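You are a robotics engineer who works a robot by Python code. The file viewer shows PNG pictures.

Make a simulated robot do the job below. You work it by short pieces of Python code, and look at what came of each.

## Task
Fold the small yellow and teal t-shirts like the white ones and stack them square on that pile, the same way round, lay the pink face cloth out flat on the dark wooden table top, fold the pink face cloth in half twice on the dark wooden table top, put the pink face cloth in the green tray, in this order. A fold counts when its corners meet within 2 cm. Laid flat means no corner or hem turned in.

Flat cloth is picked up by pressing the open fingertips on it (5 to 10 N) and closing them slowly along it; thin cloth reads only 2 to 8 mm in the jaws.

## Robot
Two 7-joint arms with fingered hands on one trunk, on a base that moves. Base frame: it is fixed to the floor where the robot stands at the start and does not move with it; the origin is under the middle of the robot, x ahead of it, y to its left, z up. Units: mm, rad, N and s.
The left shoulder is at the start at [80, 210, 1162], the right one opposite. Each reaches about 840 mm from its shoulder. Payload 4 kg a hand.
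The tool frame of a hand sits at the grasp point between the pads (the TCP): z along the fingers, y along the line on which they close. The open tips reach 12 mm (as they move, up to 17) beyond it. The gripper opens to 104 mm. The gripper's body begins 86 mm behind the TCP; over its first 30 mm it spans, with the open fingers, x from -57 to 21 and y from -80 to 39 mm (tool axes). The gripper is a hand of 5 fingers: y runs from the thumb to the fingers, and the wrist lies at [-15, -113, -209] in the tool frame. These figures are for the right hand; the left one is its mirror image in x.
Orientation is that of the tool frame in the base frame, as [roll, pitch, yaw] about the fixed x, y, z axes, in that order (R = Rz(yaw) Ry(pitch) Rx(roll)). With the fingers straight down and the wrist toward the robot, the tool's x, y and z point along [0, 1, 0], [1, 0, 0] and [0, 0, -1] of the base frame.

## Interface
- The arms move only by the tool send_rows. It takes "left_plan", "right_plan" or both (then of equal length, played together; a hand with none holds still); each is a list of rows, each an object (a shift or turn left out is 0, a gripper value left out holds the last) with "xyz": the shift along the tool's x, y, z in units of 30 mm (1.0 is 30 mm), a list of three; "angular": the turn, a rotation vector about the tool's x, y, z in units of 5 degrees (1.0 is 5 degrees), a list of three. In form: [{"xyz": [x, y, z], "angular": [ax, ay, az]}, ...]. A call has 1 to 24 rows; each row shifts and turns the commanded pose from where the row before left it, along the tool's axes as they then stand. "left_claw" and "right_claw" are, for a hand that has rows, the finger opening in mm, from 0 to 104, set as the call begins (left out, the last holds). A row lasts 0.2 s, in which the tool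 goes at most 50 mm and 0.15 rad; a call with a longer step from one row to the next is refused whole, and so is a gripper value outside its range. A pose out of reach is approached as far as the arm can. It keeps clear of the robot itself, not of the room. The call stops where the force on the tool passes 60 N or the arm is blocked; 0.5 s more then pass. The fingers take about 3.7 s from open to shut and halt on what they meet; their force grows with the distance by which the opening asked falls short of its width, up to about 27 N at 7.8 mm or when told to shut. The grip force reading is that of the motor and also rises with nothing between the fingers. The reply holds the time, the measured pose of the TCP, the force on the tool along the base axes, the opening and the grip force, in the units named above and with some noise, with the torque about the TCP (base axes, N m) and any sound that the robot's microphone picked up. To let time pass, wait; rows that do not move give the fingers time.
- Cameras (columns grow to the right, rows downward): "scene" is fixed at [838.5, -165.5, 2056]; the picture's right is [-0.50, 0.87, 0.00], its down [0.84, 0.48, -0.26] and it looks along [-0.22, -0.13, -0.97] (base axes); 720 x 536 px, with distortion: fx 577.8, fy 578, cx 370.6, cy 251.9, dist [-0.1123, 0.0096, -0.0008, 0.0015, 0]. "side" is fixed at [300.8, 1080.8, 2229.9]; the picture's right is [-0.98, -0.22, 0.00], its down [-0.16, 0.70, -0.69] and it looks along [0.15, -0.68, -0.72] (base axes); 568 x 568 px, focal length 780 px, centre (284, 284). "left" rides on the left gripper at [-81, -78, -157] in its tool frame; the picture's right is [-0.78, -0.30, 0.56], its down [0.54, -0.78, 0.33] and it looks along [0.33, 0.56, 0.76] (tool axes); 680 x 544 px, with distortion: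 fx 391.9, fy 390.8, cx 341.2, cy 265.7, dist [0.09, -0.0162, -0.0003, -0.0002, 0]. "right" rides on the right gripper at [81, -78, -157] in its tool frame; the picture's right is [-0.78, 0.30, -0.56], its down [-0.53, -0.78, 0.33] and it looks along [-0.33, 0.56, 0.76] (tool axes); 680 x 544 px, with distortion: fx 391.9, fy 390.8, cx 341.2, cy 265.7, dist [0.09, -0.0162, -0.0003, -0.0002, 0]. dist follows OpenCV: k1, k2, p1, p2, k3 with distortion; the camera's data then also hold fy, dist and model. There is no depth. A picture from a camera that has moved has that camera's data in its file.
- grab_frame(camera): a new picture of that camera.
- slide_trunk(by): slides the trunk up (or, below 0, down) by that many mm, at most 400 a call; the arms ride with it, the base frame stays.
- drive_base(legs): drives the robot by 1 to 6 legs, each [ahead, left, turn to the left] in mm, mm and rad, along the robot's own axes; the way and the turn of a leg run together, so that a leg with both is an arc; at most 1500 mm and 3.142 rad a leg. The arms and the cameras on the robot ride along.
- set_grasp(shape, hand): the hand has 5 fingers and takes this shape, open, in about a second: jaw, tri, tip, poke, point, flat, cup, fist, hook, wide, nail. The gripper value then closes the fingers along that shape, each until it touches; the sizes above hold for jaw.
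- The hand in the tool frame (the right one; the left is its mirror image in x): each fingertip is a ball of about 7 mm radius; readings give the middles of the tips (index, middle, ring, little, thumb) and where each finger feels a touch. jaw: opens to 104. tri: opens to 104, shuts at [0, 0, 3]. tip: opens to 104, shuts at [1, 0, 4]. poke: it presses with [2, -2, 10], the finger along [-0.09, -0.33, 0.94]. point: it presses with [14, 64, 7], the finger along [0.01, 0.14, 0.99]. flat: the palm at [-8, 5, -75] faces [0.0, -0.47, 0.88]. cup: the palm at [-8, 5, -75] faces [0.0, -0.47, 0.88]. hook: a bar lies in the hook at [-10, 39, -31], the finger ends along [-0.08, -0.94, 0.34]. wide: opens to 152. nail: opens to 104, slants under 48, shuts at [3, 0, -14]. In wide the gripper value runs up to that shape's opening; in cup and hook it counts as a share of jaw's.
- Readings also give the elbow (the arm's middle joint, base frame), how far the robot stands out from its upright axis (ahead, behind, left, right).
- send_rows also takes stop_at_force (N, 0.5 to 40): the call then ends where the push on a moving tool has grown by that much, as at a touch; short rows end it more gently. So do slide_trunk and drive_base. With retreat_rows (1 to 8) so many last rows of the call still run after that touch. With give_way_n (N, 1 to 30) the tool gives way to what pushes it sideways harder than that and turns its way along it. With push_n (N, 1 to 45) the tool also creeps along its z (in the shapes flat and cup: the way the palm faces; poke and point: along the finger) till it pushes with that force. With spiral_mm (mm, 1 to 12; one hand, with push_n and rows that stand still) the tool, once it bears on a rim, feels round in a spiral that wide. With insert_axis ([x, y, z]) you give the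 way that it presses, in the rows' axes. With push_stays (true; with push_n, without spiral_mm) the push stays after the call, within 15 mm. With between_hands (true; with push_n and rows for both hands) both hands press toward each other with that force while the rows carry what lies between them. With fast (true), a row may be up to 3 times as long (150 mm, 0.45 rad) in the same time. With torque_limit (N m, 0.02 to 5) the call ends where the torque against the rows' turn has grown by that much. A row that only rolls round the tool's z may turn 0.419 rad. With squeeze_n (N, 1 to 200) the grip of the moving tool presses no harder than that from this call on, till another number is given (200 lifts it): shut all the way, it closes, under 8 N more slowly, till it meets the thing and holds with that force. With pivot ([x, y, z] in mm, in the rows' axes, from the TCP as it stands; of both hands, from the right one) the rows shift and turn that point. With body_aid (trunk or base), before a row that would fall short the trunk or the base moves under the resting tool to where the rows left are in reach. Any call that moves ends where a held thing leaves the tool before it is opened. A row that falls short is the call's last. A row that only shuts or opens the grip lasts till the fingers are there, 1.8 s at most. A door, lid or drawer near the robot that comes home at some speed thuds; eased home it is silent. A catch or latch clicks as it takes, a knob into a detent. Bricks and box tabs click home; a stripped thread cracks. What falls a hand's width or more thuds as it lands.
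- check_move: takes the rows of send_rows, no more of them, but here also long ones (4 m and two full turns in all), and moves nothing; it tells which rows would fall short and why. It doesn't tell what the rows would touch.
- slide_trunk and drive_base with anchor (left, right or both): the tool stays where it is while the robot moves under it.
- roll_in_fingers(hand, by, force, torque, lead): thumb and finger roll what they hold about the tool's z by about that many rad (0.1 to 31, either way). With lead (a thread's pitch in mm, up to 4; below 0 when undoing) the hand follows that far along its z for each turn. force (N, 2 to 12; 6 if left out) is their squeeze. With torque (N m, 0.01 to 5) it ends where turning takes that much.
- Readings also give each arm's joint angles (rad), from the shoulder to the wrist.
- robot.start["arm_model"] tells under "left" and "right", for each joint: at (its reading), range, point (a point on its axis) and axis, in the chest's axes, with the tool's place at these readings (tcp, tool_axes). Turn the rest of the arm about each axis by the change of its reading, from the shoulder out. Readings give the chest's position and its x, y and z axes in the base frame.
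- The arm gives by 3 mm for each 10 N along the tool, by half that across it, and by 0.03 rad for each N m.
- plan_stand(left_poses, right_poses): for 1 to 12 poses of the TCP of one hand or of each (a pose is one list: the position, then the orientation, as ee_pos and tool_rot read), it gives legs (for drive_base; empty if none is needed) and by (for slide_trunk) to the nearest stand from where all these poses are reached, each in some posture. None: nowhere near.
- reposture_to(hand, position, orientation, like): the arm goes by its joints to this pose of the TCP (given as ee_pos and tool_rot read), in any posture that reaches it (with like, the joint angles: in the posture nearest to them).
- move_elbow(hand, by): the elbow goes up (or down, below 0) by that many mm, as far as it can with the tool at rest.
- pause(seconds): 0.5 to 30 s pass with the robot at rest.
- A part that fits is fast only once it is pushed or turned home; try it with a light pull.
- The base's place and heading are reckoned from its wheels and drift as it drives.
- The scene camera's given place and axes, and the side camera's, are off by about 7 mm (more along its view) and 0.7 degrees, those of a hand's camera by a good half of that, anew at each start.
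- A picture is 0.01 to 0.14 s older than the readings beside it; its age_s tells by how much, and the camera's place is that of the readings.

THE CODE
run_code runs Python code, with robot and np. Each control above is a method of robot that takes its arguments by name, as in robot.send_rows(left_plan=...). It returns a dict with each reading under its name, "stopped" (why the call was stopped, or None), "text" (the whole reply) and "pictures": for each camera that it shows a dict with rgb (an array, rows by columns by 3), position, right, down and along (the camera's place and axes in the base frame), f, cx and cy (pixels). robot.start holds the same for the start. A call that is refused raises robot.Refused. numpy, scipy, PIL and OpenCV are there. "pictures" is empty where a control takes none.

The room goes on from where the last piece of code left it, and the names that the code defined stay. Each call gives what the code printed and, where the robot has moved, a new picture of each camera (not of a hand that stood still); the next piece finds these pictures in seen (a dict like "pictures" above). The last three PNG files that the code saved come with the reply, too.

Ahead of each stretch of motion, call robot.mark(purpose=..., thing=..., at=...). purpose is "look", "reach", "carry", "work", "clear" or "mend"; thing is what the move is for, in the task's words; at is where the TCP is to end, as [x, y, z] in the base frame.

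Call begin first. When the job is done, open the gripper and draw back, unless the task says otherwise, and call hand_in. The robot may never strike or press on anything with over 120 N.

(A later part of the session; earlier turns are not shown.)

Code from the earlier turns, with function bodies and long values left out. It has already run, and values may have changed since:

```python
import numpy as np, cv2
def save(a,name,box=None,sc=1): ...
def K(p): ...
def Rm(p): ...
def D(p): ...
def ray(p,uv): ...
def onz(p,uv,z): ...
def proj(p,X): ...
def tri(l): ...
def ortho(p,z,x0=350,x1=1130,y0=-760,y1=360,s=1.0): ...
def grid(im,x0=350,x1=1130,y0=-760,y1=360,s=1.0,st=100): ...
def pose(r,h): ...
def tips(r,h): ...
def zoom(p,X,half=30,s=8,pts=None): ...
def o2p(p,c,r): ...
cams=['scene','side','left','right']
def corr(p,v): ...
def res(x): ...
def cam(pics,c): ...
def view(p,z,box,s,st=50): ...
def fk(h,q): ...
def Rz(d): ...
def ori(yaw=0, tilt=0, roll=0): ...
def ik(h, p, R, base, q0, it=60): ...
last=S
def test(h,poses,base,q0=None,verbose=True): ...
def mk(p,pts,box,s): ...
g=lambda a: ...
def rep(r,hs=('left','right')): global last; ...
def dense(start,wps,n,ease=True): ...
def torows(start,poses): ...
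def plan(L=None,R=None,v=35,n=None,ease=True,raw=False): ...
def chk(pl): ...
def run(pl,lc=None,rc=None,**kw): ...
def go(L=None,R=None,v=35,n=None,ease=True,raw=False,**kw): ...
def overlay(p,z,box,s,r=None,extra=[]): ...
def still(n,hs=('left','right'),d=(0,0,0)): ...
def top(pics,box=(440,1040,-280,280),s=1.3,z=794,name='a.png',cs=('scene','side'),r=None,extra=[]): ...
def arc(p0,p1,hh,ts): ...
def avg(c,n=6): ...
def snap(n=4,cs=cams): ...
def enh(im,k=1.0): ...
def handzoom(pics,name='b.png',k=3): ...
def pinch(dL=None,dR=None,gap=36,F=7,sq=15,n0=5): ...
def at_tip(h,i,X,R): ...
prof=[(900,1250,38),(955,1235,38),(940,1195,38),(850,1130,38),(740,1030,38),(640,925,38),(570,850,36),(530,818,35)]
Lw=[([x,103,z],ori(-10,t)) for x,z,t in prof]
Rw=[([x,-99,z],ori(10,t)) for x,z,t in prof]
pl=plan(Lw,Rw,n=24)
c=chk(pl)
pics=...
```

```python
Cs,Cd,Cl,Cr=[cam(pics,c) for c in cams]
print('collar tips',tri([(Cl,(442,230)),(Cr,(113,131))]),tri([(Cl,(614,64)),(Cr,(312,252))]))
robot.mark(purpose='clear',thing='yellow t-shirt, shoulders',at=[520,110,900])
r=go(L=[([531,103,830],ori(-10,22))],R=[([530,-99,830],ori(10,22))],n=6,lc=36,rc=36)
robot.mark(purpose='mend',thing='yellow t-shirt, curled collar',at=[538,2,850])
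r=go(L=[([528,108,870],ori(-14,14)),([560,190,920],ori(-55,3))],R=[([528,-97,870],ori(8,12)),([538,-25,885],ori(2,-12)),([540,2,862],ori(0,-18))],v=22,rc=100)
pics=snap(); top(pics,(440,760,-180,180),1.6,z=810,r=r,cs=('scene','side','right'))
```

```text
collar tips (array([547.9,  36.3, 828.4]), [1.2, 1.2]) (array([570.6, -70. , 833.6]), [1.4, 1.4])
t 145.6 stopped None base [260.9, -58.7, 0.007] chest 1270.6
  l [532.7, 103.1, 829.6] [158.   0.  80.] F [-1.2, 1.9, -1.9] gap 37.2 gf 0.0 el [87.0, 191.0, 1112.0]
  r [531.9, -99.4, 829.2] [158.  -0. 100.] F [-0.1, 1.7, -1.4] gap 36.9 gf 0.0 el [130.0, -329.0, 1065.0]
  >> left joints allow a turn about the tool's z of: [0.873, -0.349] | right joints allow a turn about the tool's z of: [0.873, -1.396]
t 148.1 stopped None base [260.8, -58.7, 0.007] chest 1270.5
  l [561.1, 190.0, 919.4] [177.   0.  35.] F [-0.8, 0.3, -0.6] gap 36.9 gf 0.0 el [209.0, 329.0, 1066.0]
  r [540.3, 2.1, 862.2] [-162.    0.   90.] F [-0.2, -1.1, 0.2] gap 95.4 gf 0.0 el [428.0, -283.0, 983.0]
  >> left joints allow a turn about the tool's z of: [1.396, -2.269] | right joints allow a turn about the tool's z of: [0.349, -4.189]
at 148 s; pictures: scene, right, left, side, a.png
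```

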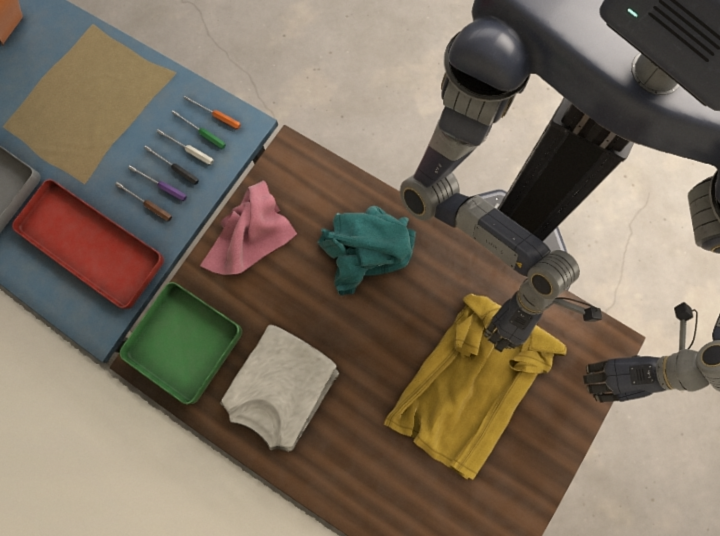

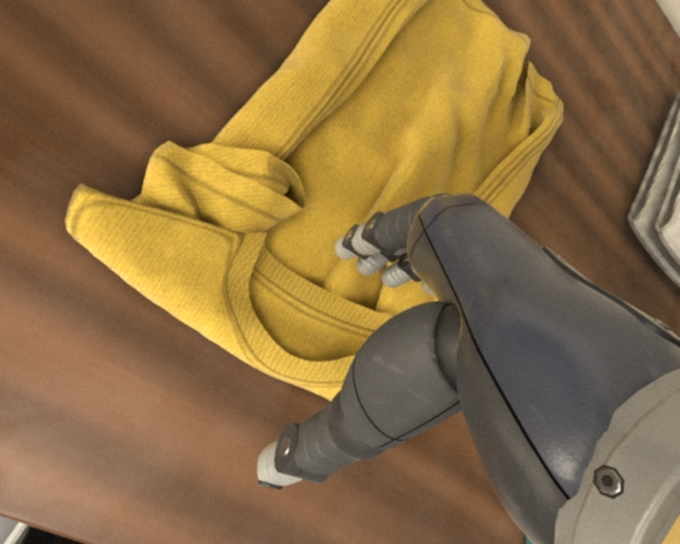

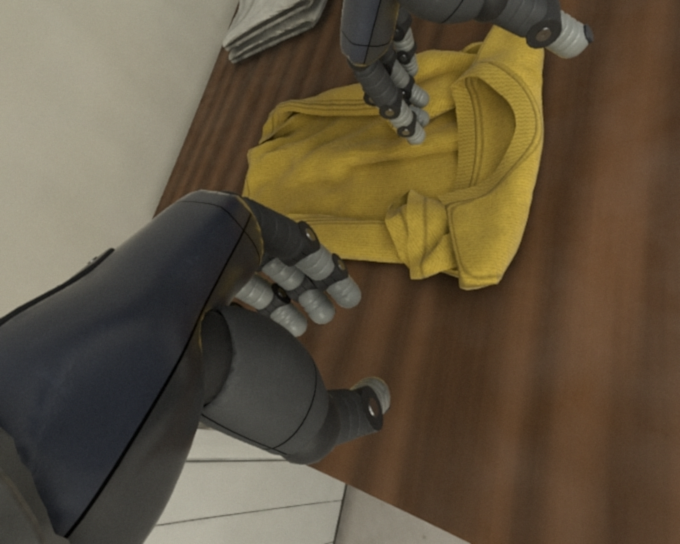

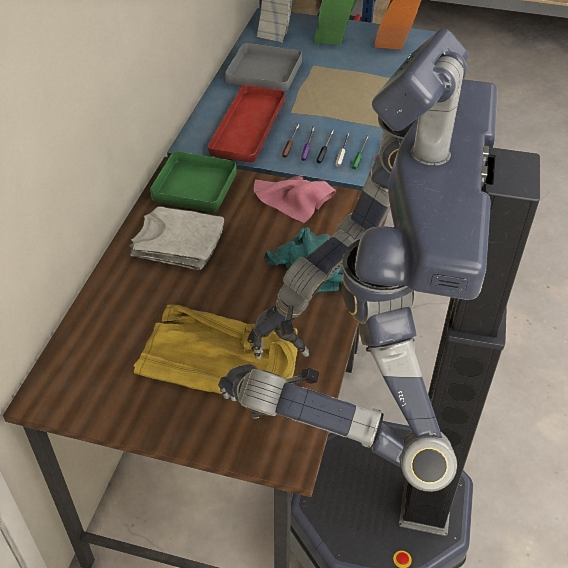

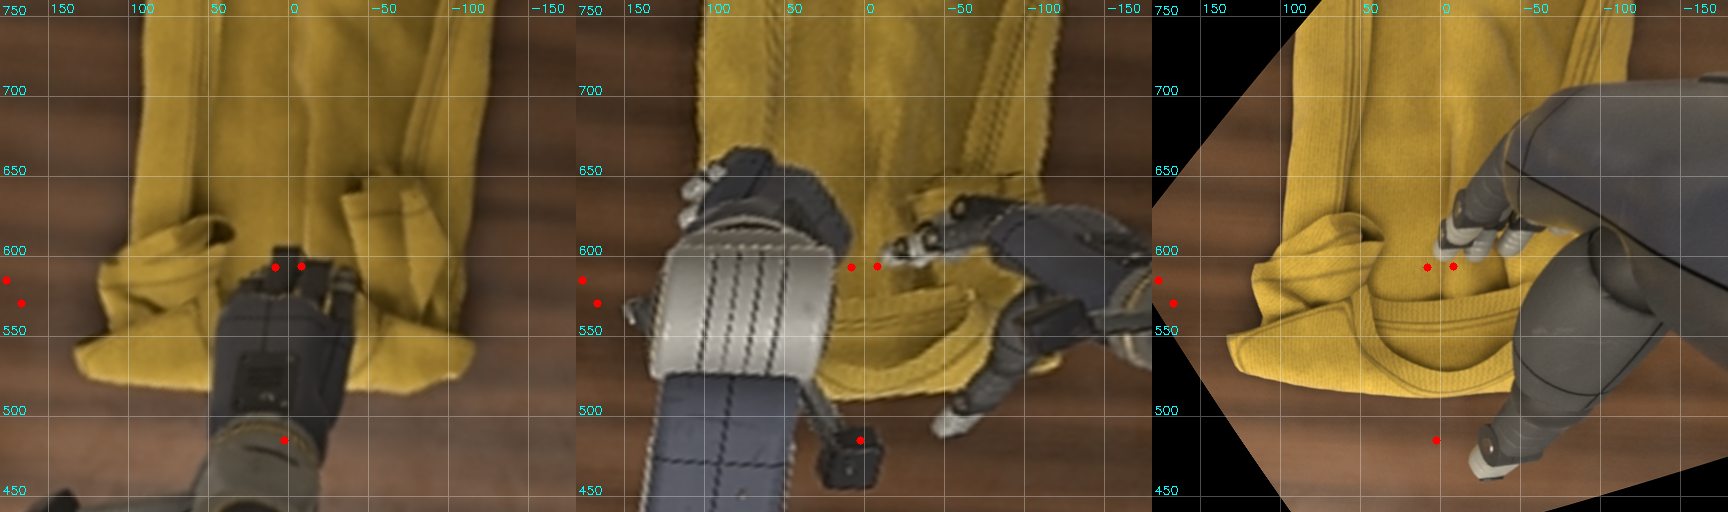

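```python
Cs,Cd,Cl,Cr=[cam(pics,c) for c in cams]
for z in(800,805,810,815,820,825):
    print(z,[onz(Cl,uv,z).round()[:2].tolist() for uv in[(457,165),(457,140),(458,115)]],[onz(Cr,uv,z).round()[:2].tolist() for uv in[(285,270),(320,290),(360,306)]])
print(tri([(Cl,(447,207)),(Cr,(244,237))]),tri([(Cl,(464,288)),(Cr,(80,186))]))
print(tips(last,'right').round())
save(enh(pics['left']['rgb']),'a.png',(330,0,600,310),3.5); save(enh(pics['right']['rgb']),'b.png',(40,100,460,420),2.8)
```

```text
800 [[576.0, 11.0], [580.0, -15.0], [583.0, -42.0]] [[572.0, 22.0], [573.0, -5.0], [579.0, -37.0]]
805 [[574.0, 15.0], [578.0, -11.0], [581.0, -37.0]] [[571.0, 23.0], [572.0, -4.0], [578.0, -35.0]]
810 [[572.0, 19.0], [575.0, -6.0], [578.0, -33.0]] [[570.0, 24.0], [571.0, -2.0], [577.0, -32.0]]
815 [[570.0, 22.0], [573.0, -2.0], [576.0, -28.0]] [[568.0, 26.0], [570.0, -0.0], [576.0, -30.0]]
820 [[567.0, 26.0], [571.0, 2.0], [574.0, -23.0]] [[567.0, 27.0], [569.0, 2.0], [574.0, -27.0]]
825 [[565.0, 30.0], [568.0, 6.0], [571.0, -19.0]] [[566.0, 28.0], [567.0, 4.0], [573.0, -25.0]]
(array([574.4,  55.7, 808. ]), [1.1, 1.1]) (array([547.5, 129.7, 822.9]), [0.4, 0.4])
[[593.   8. 843.]
 [593.  -8. 841.]
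 [594. -25. 844.]
 [598. -41. 862.]
 [484.   2. 878.]]
at 148 s; pictures: a.png, b.png
```

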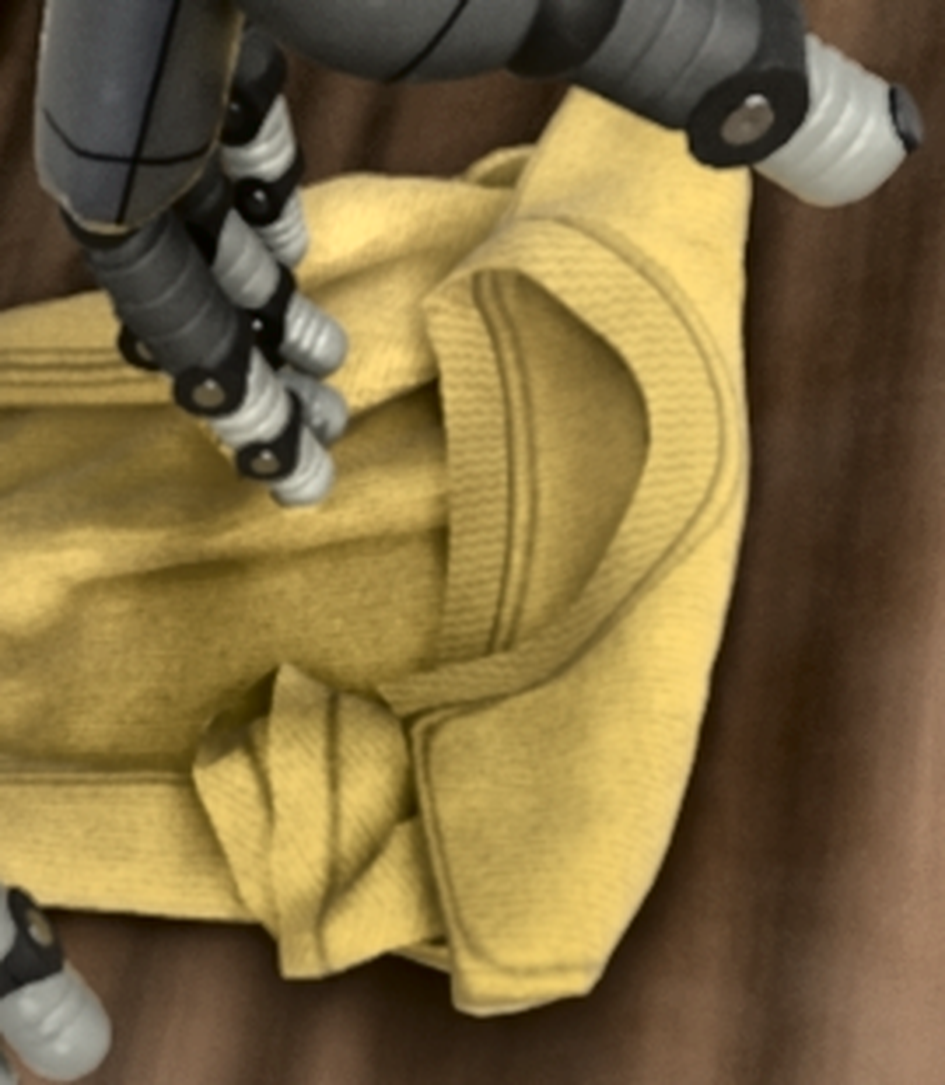

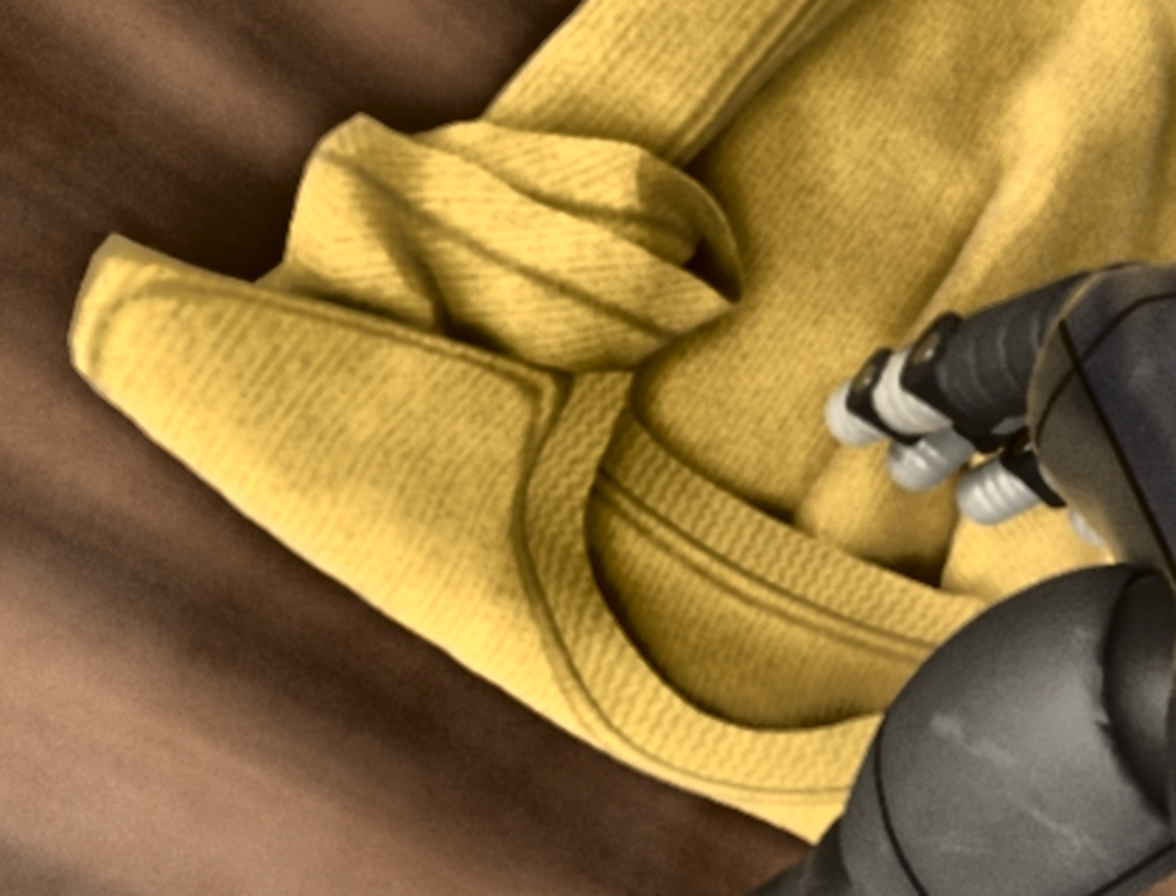

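```python
robot.mark(purpose='mend',thing='yellow t-shirt, hold the body down',at=[785,20,805])
r=go(L=[([700,150,915],ori(-48,2)),([785,40,870],ori(-42,1)),([785,20,815],ori(-40,1))],v=35)
r=run(still(5,['left']),push_n=6)
robot.mark(purpose='mend',thing='yellow t-shirt, turn the collar out',at=[405,8,840])
RR=ori(0,-18)
Rw=[at_tip('right',1,X,RR) for X in([592,-2,815],[584,-2,805],[560,-2,805],[535,-2,812],[505,-2,824],[475,-2,818],[450,-2,815])]
pl=plan(R=Rw,v=16); c=chk(pl)
if 'every row' in c['text']:
    r=run(pl)
    pics=snap(); top(pics,(400,900,-180,180),1.6,z=802,r=r,cs=('scene','side','right'))
```

```text
t 154.3 stopped None base [260.9, -58.7, 0.007] chest 1270.9
  l [784.6, 21.1, 816.0] [179.   0.  50.] F [0.3, -0.6, -0.3] gap 36.9 gf 0.0 el [406.0, 123.0, 979.0]
  >> left joints allow a turn about the tool's z of: [1.745, -0.873]
t 155.6 stopped None base [260.9, -58.7, 0.007] chest 1270.9
  l [785.2, 20.8, 804.3] [179.   0.  50.] F [-0.2, 0.9, 0.9] gap 37.2 gf 0.1 el [405.0, 124.0, 979.0]
  >> left_mean force: [-0.21, 0.17, 0.19] | right_mean force: [3.9, 1.02, -0.64] | left joints allow a turn about the tool's z of: [1.745, -0.873]
check 15 rows: every row is in reach
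right fingertips at the last pose, as now bent (base frame): [[449.0, 15.0, 816.0], [449.0, -2.0, 815.0], [450.0, -19.0, 818.0], [454.0, -34.0, 837.0], [340.0, 9.0, 853.0]]
t 159.0 stopped None base [260.9, -58.7, 0.007] chest 1270.9
  r [396.9, 9.0, 836.2] [-162.    0.   90.] F [3.4, 0.0, -0.4] gap 95.4 gf 0.0 el [336.0, -290.0, 971.0]
  >> right joints allow a turn about the tool's z of: [0.0, 0.0]
at 159 s; pictures: scene, right, left, side, a.png
```

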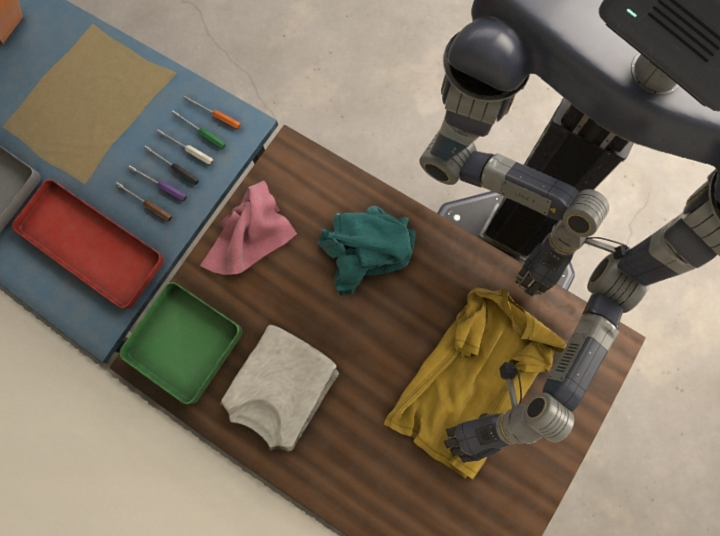

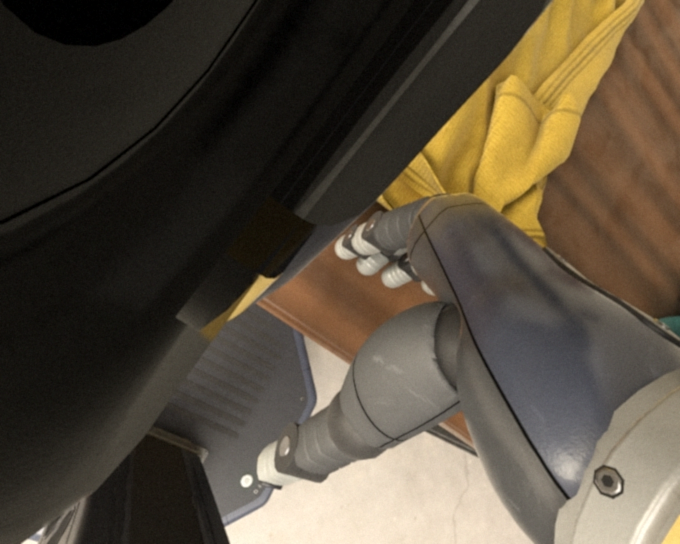

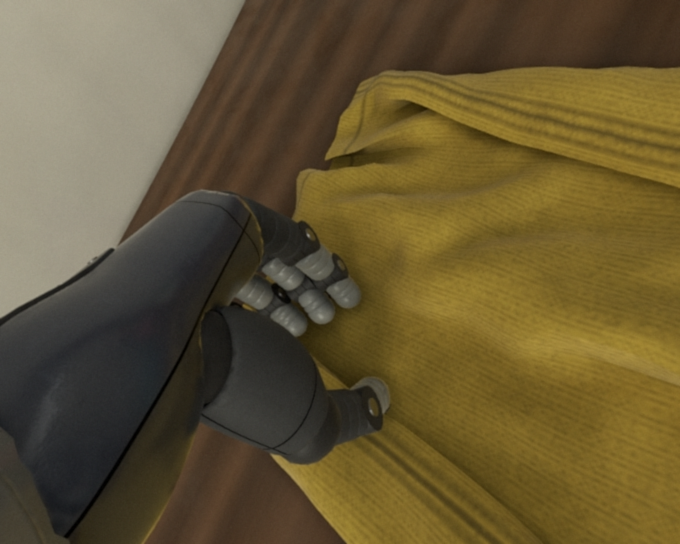

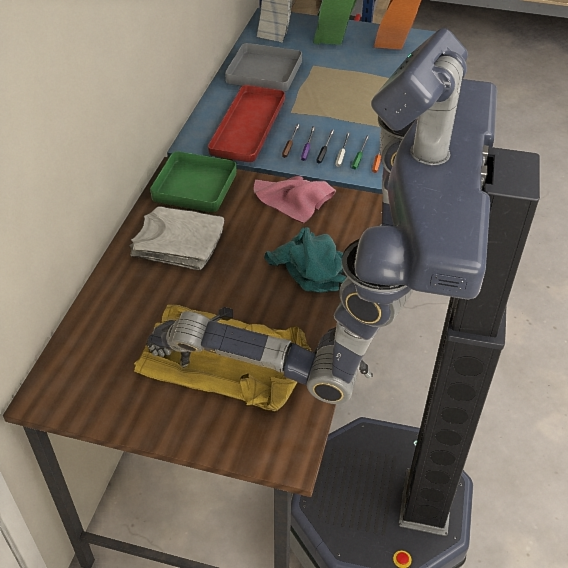

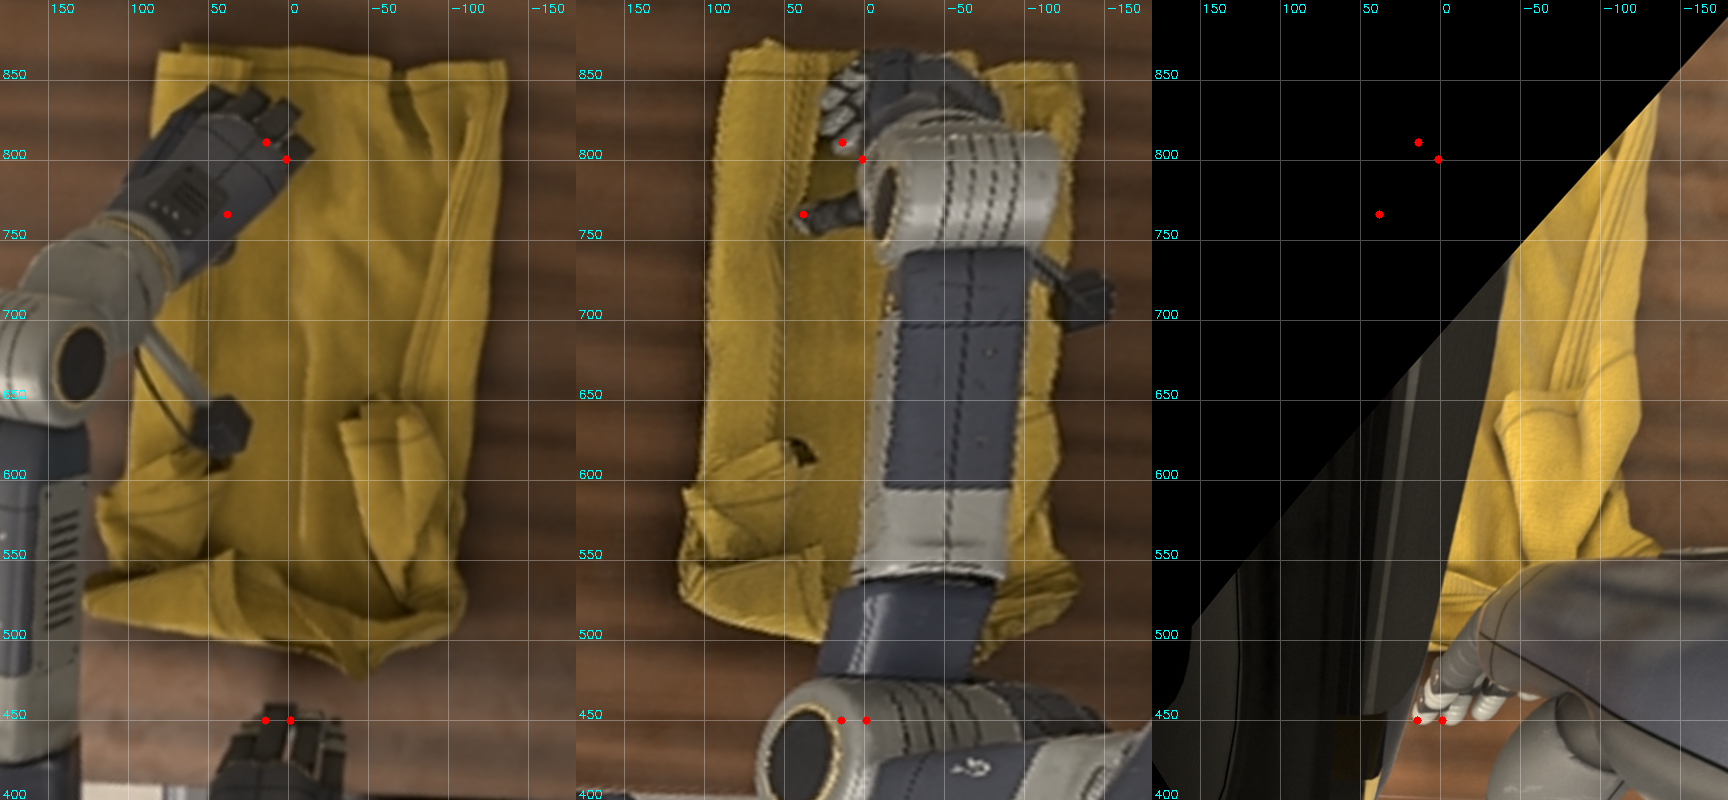

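```python
pics=snap(8)
save(enh(pics['scene']['rgb']),'a.png',(440,270,580,390),8); save(enh(pics['side']['rgb']),'b.png',(225,315,325,420),8)
```

```text
at 159 s; pictures: a.png, b.png
```

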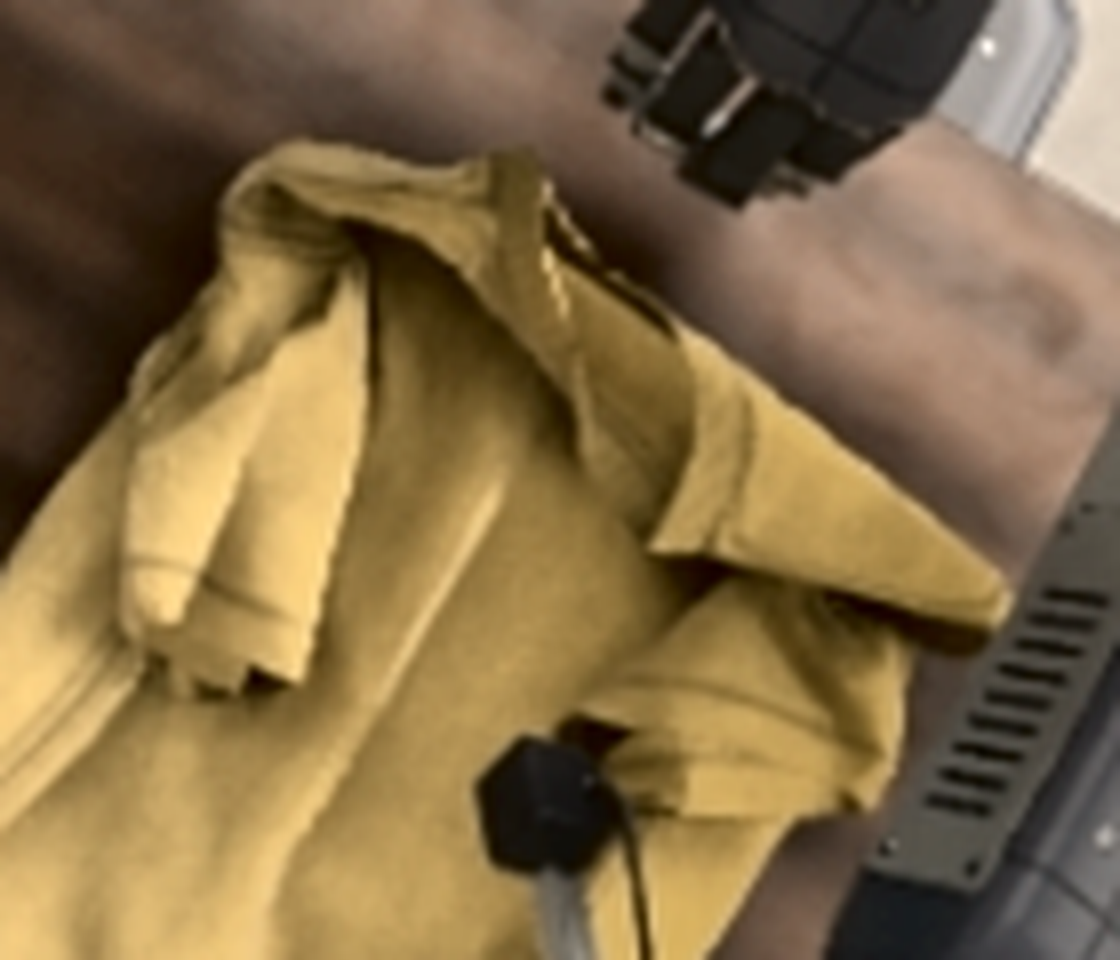

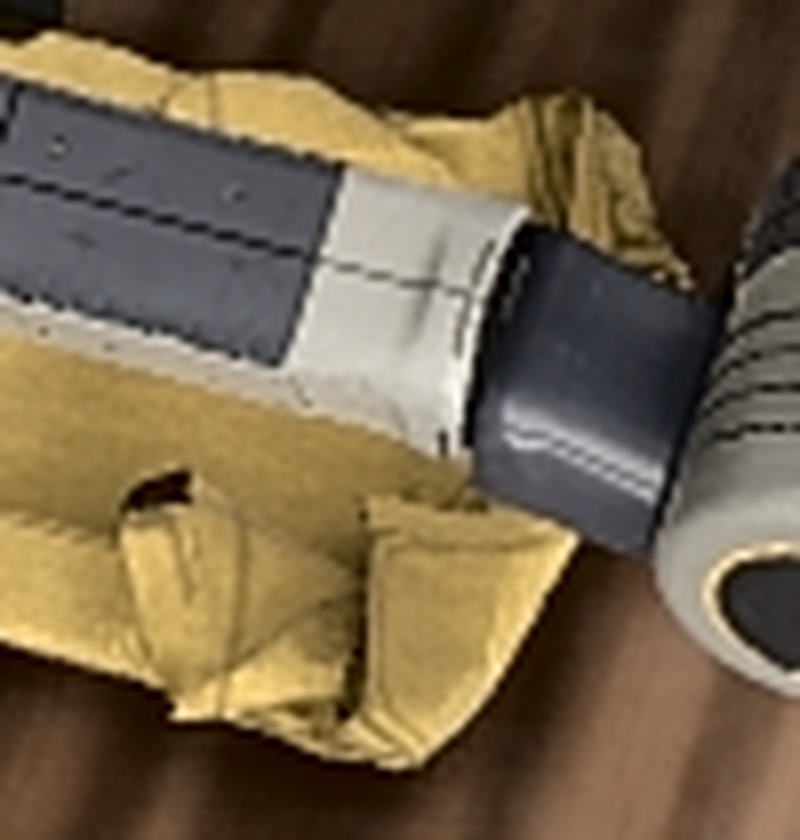

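```python
robot.mark(purpose='mend',thing='yellow t-shirt, take the hem corners',at=[846,42,835])
Lw=[([788,24,850],ori(-42,1)),([830,50,870],ori(-65,1)),([846,44,850],ori(-75,1)),([846,44,836],ori(-75,1))]
Rw=[([420,-40,890],ori(5,-12)),([620,-160,920],ori(35,-3)),([820,-125,880],ori(68,1)),([842,-114,836],ori(75,1))]
pl=plan(Lw,Rw,v=38); c=chk(pl)
if 'every row' in c['text']:
    r=run(pl,lc=32,rc=32)
    pics=snap(); top(pics,(740,920,-170,130),1.9,z=800,r=r,cs=('left','right','scene'))
```

```text
check 22 rows: every row is in reach
left fingertips at the last pose, as now bent (base frame): [[847.0, 18.0, 832.0], [863.0, 23.0, 832.0], [880.0, 26.0, 836.0], [894.0, 28.0, 848.0], [839.0, 69.0, 832.0]]
right fingertips at the last pose, as now bent (base frame): [[850.0, -59.0, 833.0], [866.0, -64.0, 832.0], [883.0, -68.0, 835.0], [896.0, -74.0, 854.0], [825.0, -172.0, 832.0]]
t 160.2 stopped stopped in row 3 (left hand): the held thing left the tool; the commanded pose is now the measured one base [260.8, -58.7, 0.007] chest 1270.9
  l [785.9, 21.7, 825.1] [179.   0.  49.] F [-1.2, 0.8, -2.6] gap 27.6 gf 0.0 el [409.0, 123.0, 980.0]
  r [407.2, -20.1, 871.9] [-165.   -0.   93.] F [0.9, 0.7, 0.5] gap 51.0 gf 1.7 el [279.0, -303.0, 979.0]
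  >> left joints allow a turn about the tool's z of: [1.745, -1.745] | right joints allow a turn about the tool's z of: [0.175, -2.618] | stopped in row 3 (left hand): the held thing left the tool; the commanded pose is now the measured one
at 161 s; pictures: scene, right, left, side, a.png
```

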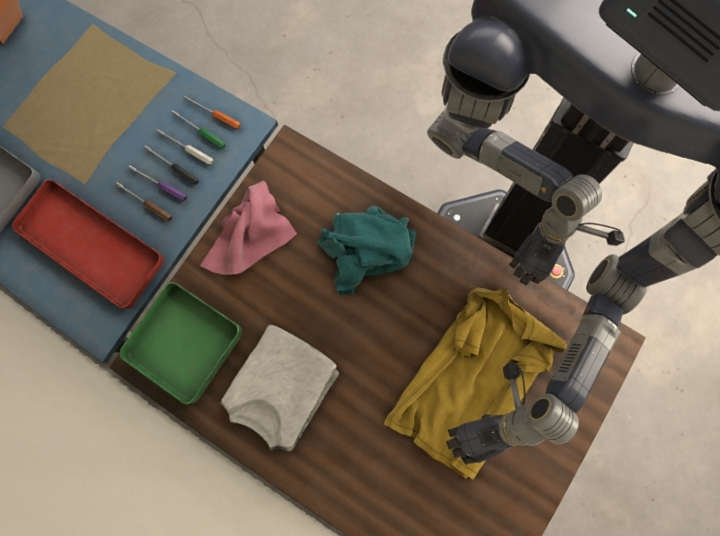

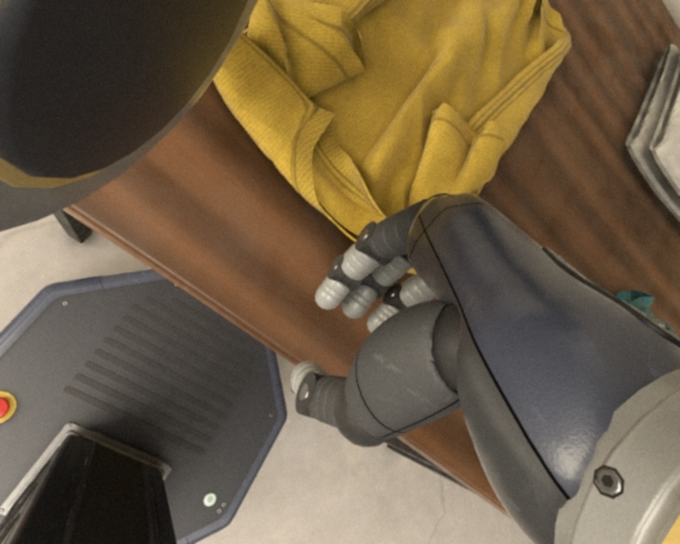

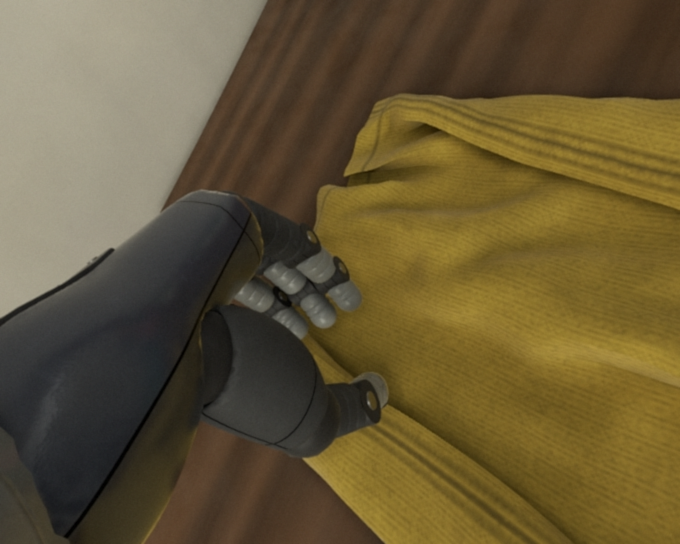

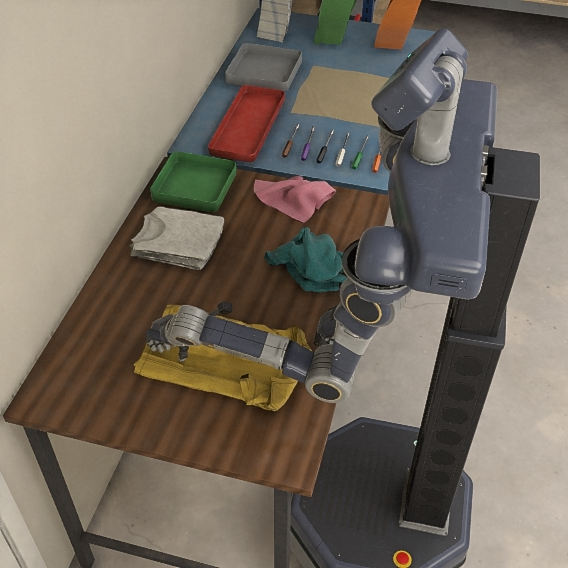

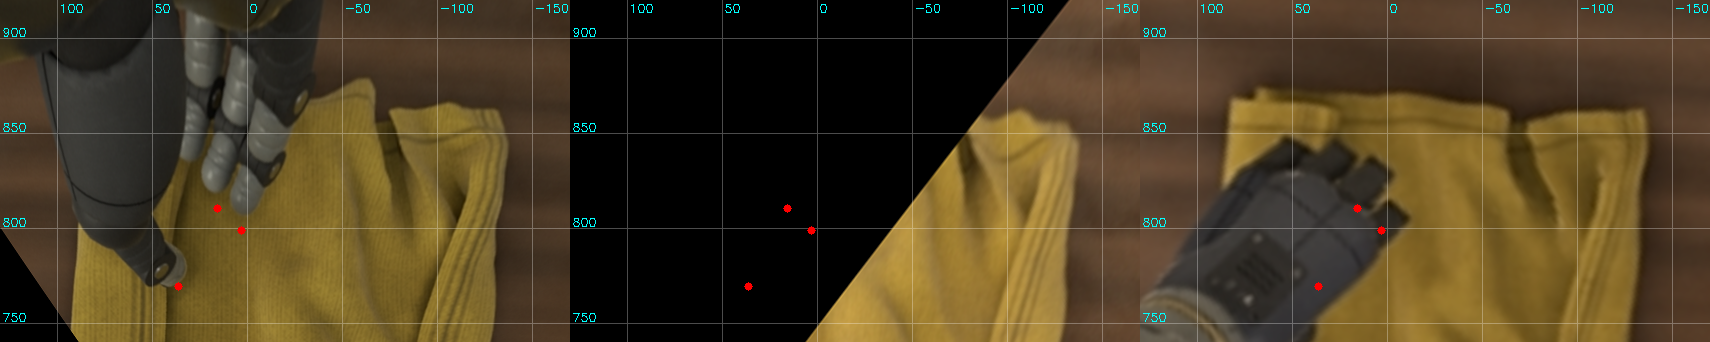

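```python
Lw=[([790,26,855],ori(-44,1)),([830,50,870],ori(-65,1)),([846,44,850],ori(-75,1)),([846,44,836],ori(-75,1))]
Rw=[([620,-160,920],ori(35,-3)),([820,-125,880],ori(68,1)),([842,-114,836],ori(75,1))]
r=go(Lw,Rw,v=38,lc=32,rc=32)
pics=snap(); top(pics,(740,920,-170,130),1.9,z=800,r=r,cs=('left','right','scene'))
```

```text
t 165.6 stopped None base [260.9, -58.7, 0.007] chest 1270.9
  l [845.9, 44.0, 835.9] [179.   0.  15.] F [-0.1, -1.6, 0.4] gap 30.6 gf 0.1 el [527.0, 134.0, 1037.0]
  r [841.4, -113.8, 837.3] [179.   0. 165.] F [1.2, 0.6, 0.5] gap 29.4 gf 0.1 el [524.0, -261.1, 1032.0]
  >> left joints allow a turn about the tool's z of: [0.524, -2.967] | right joints allow a turn about the tool's z of: [2.793, -0.524]
at 166 s; pictures: scene, right, left, side, a.png
```

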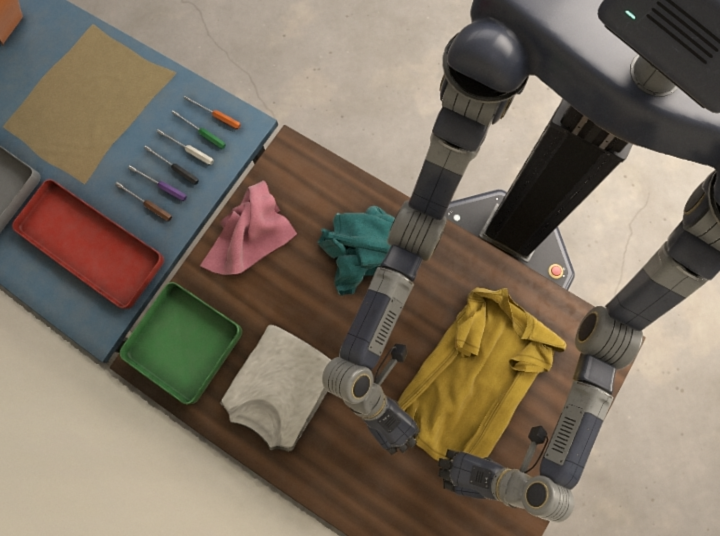

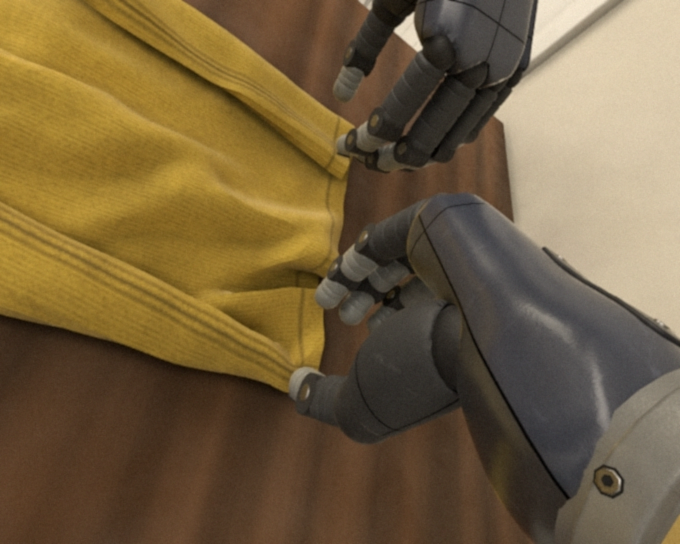

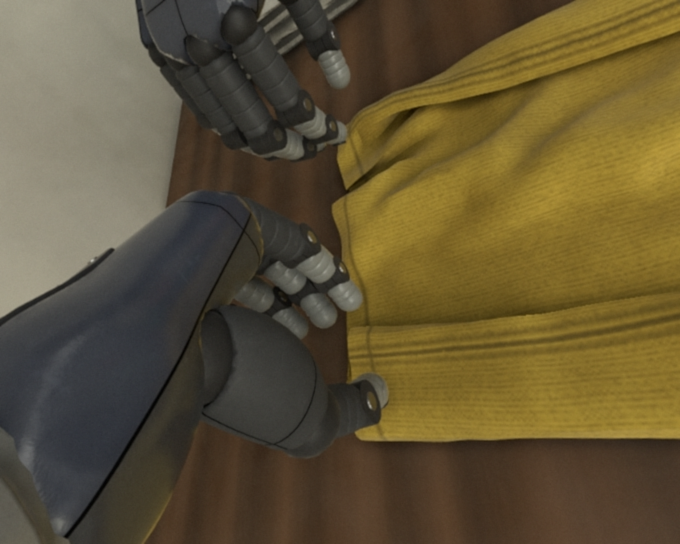

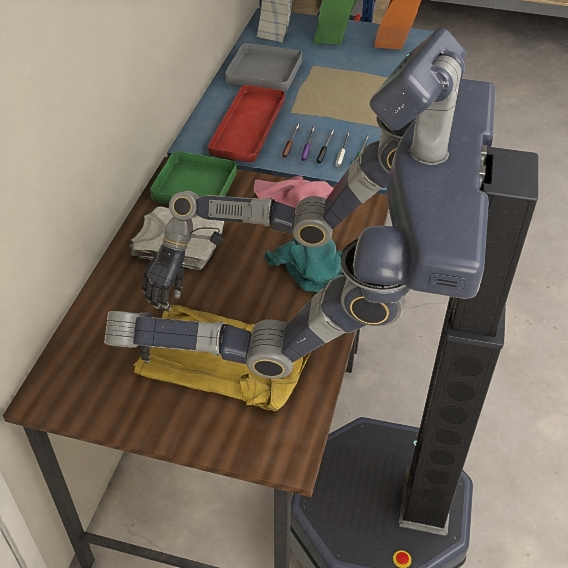

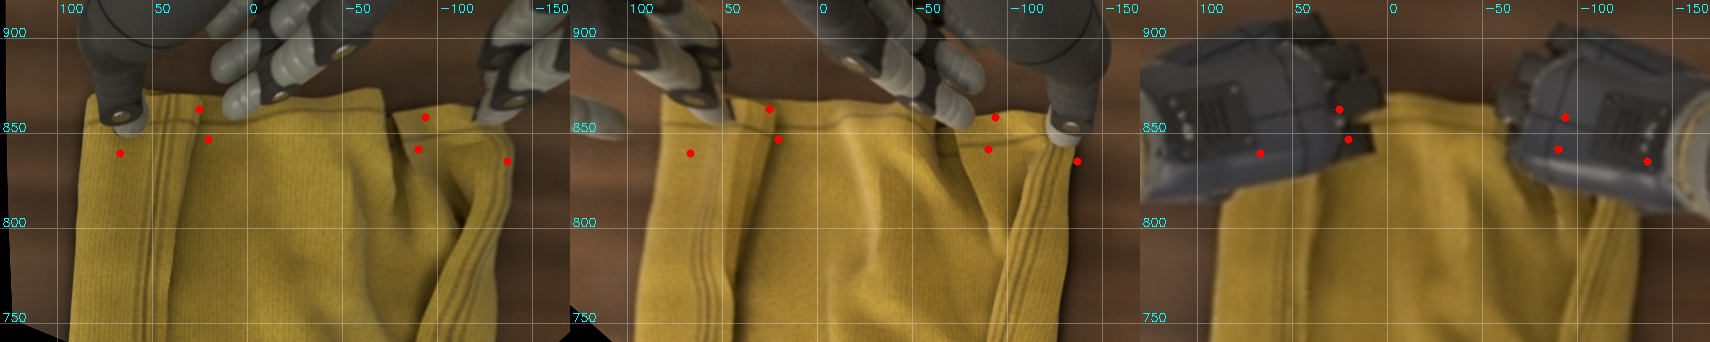

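```python
go(L=[([843,40,807],ori(-80,1))],R=[([838,-119,810],ori(78,1))],n=4)
r=run(still(5,['right']),push_n=7)
k=6
pl={'left_plan':[{'xyz':[0,-6/k/30,0]}]*k+[{'xyz':[0,0,0]}]*3,'right_plan':[{'xyz':[0,0,0]}]*(k+3)}
r=run(pl,lc=0,rc=0,squeeze_n=22)
for h in('left','right'): print([t[1] for t in r[h+'_fingertips']])
pics=snap(); handzoom(pics)
```

```text
t 167.0 stopped None base [260.9, -58.7, 0.007] chest 1270.9
  l [843.1, 40.3, 807.8] [179.   0.  10.] F [-0.5, 0.8, 0.3] gap 30.6 gf 0.1 el [537.0, 137.0, 1045.0]
  r [838.0, -118.8, 809.7] [179.   0. 168.] F [0.0, 0.7, 0.5] gap 29.4 gf 0.1 el [525.0, -262.0, 1033.0]
  >> left joints allow a turn about the tool's z of: [0.349, -2.967] | right joints allow a turn about the tool's z of: [2.793, -0.524]
t 168.5 stopped None base [260.8, -58.7, 0.007] chest 1270.9
  r [838.4, -118.3, 802.6] [179.   0. 168.] F [0.9, 0.5, 5.5] gap 30.9 gf 0.1 el [526.0, -262.0, 1033.0]
  >> left_mean force: [-0.8, 0.98, 0.8] | right_mean force: [0.38, 0.55, 2.48] | right_touch: [-, -, -, -, [3.4, -26.7, 12.5]] | right joints allow a turn about the tool's z of: [2.793, -0.349]
t 170.7 stopped None base [260.8, -58.7, 0.007] chest 1270.9
  l [841.8, 45.7, 807.4] [179.   0.  10.] F [-1.4, -1.3, -0.4] gap 0.0 gf 22.0 el [536.0, 139.0, 1044.0]
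  r [838.7, -118.9, 803.6] [179.   0. 168.] F [-1.6, 0.8, 5.6] gap 0.0 gf 21.8 el [526.0, -262.0, 1033.0]
  >> left_mean force: [-0.51, -1.73, -0.17] | right_mean force: [-1.36, 1.34, 5.21] | left joints allow a turn about the tool's z of: [0.349, -2.967] | right joints allow a turn about the tool's z of: [2.793, -0.349]
[4.0, 0.2, -0.1, 2.5, -10.0]
[4.6, 2.9, -0.3, 1.4, -5.7]
at 171 s; pictures: scene, right, left, side, b.png
```

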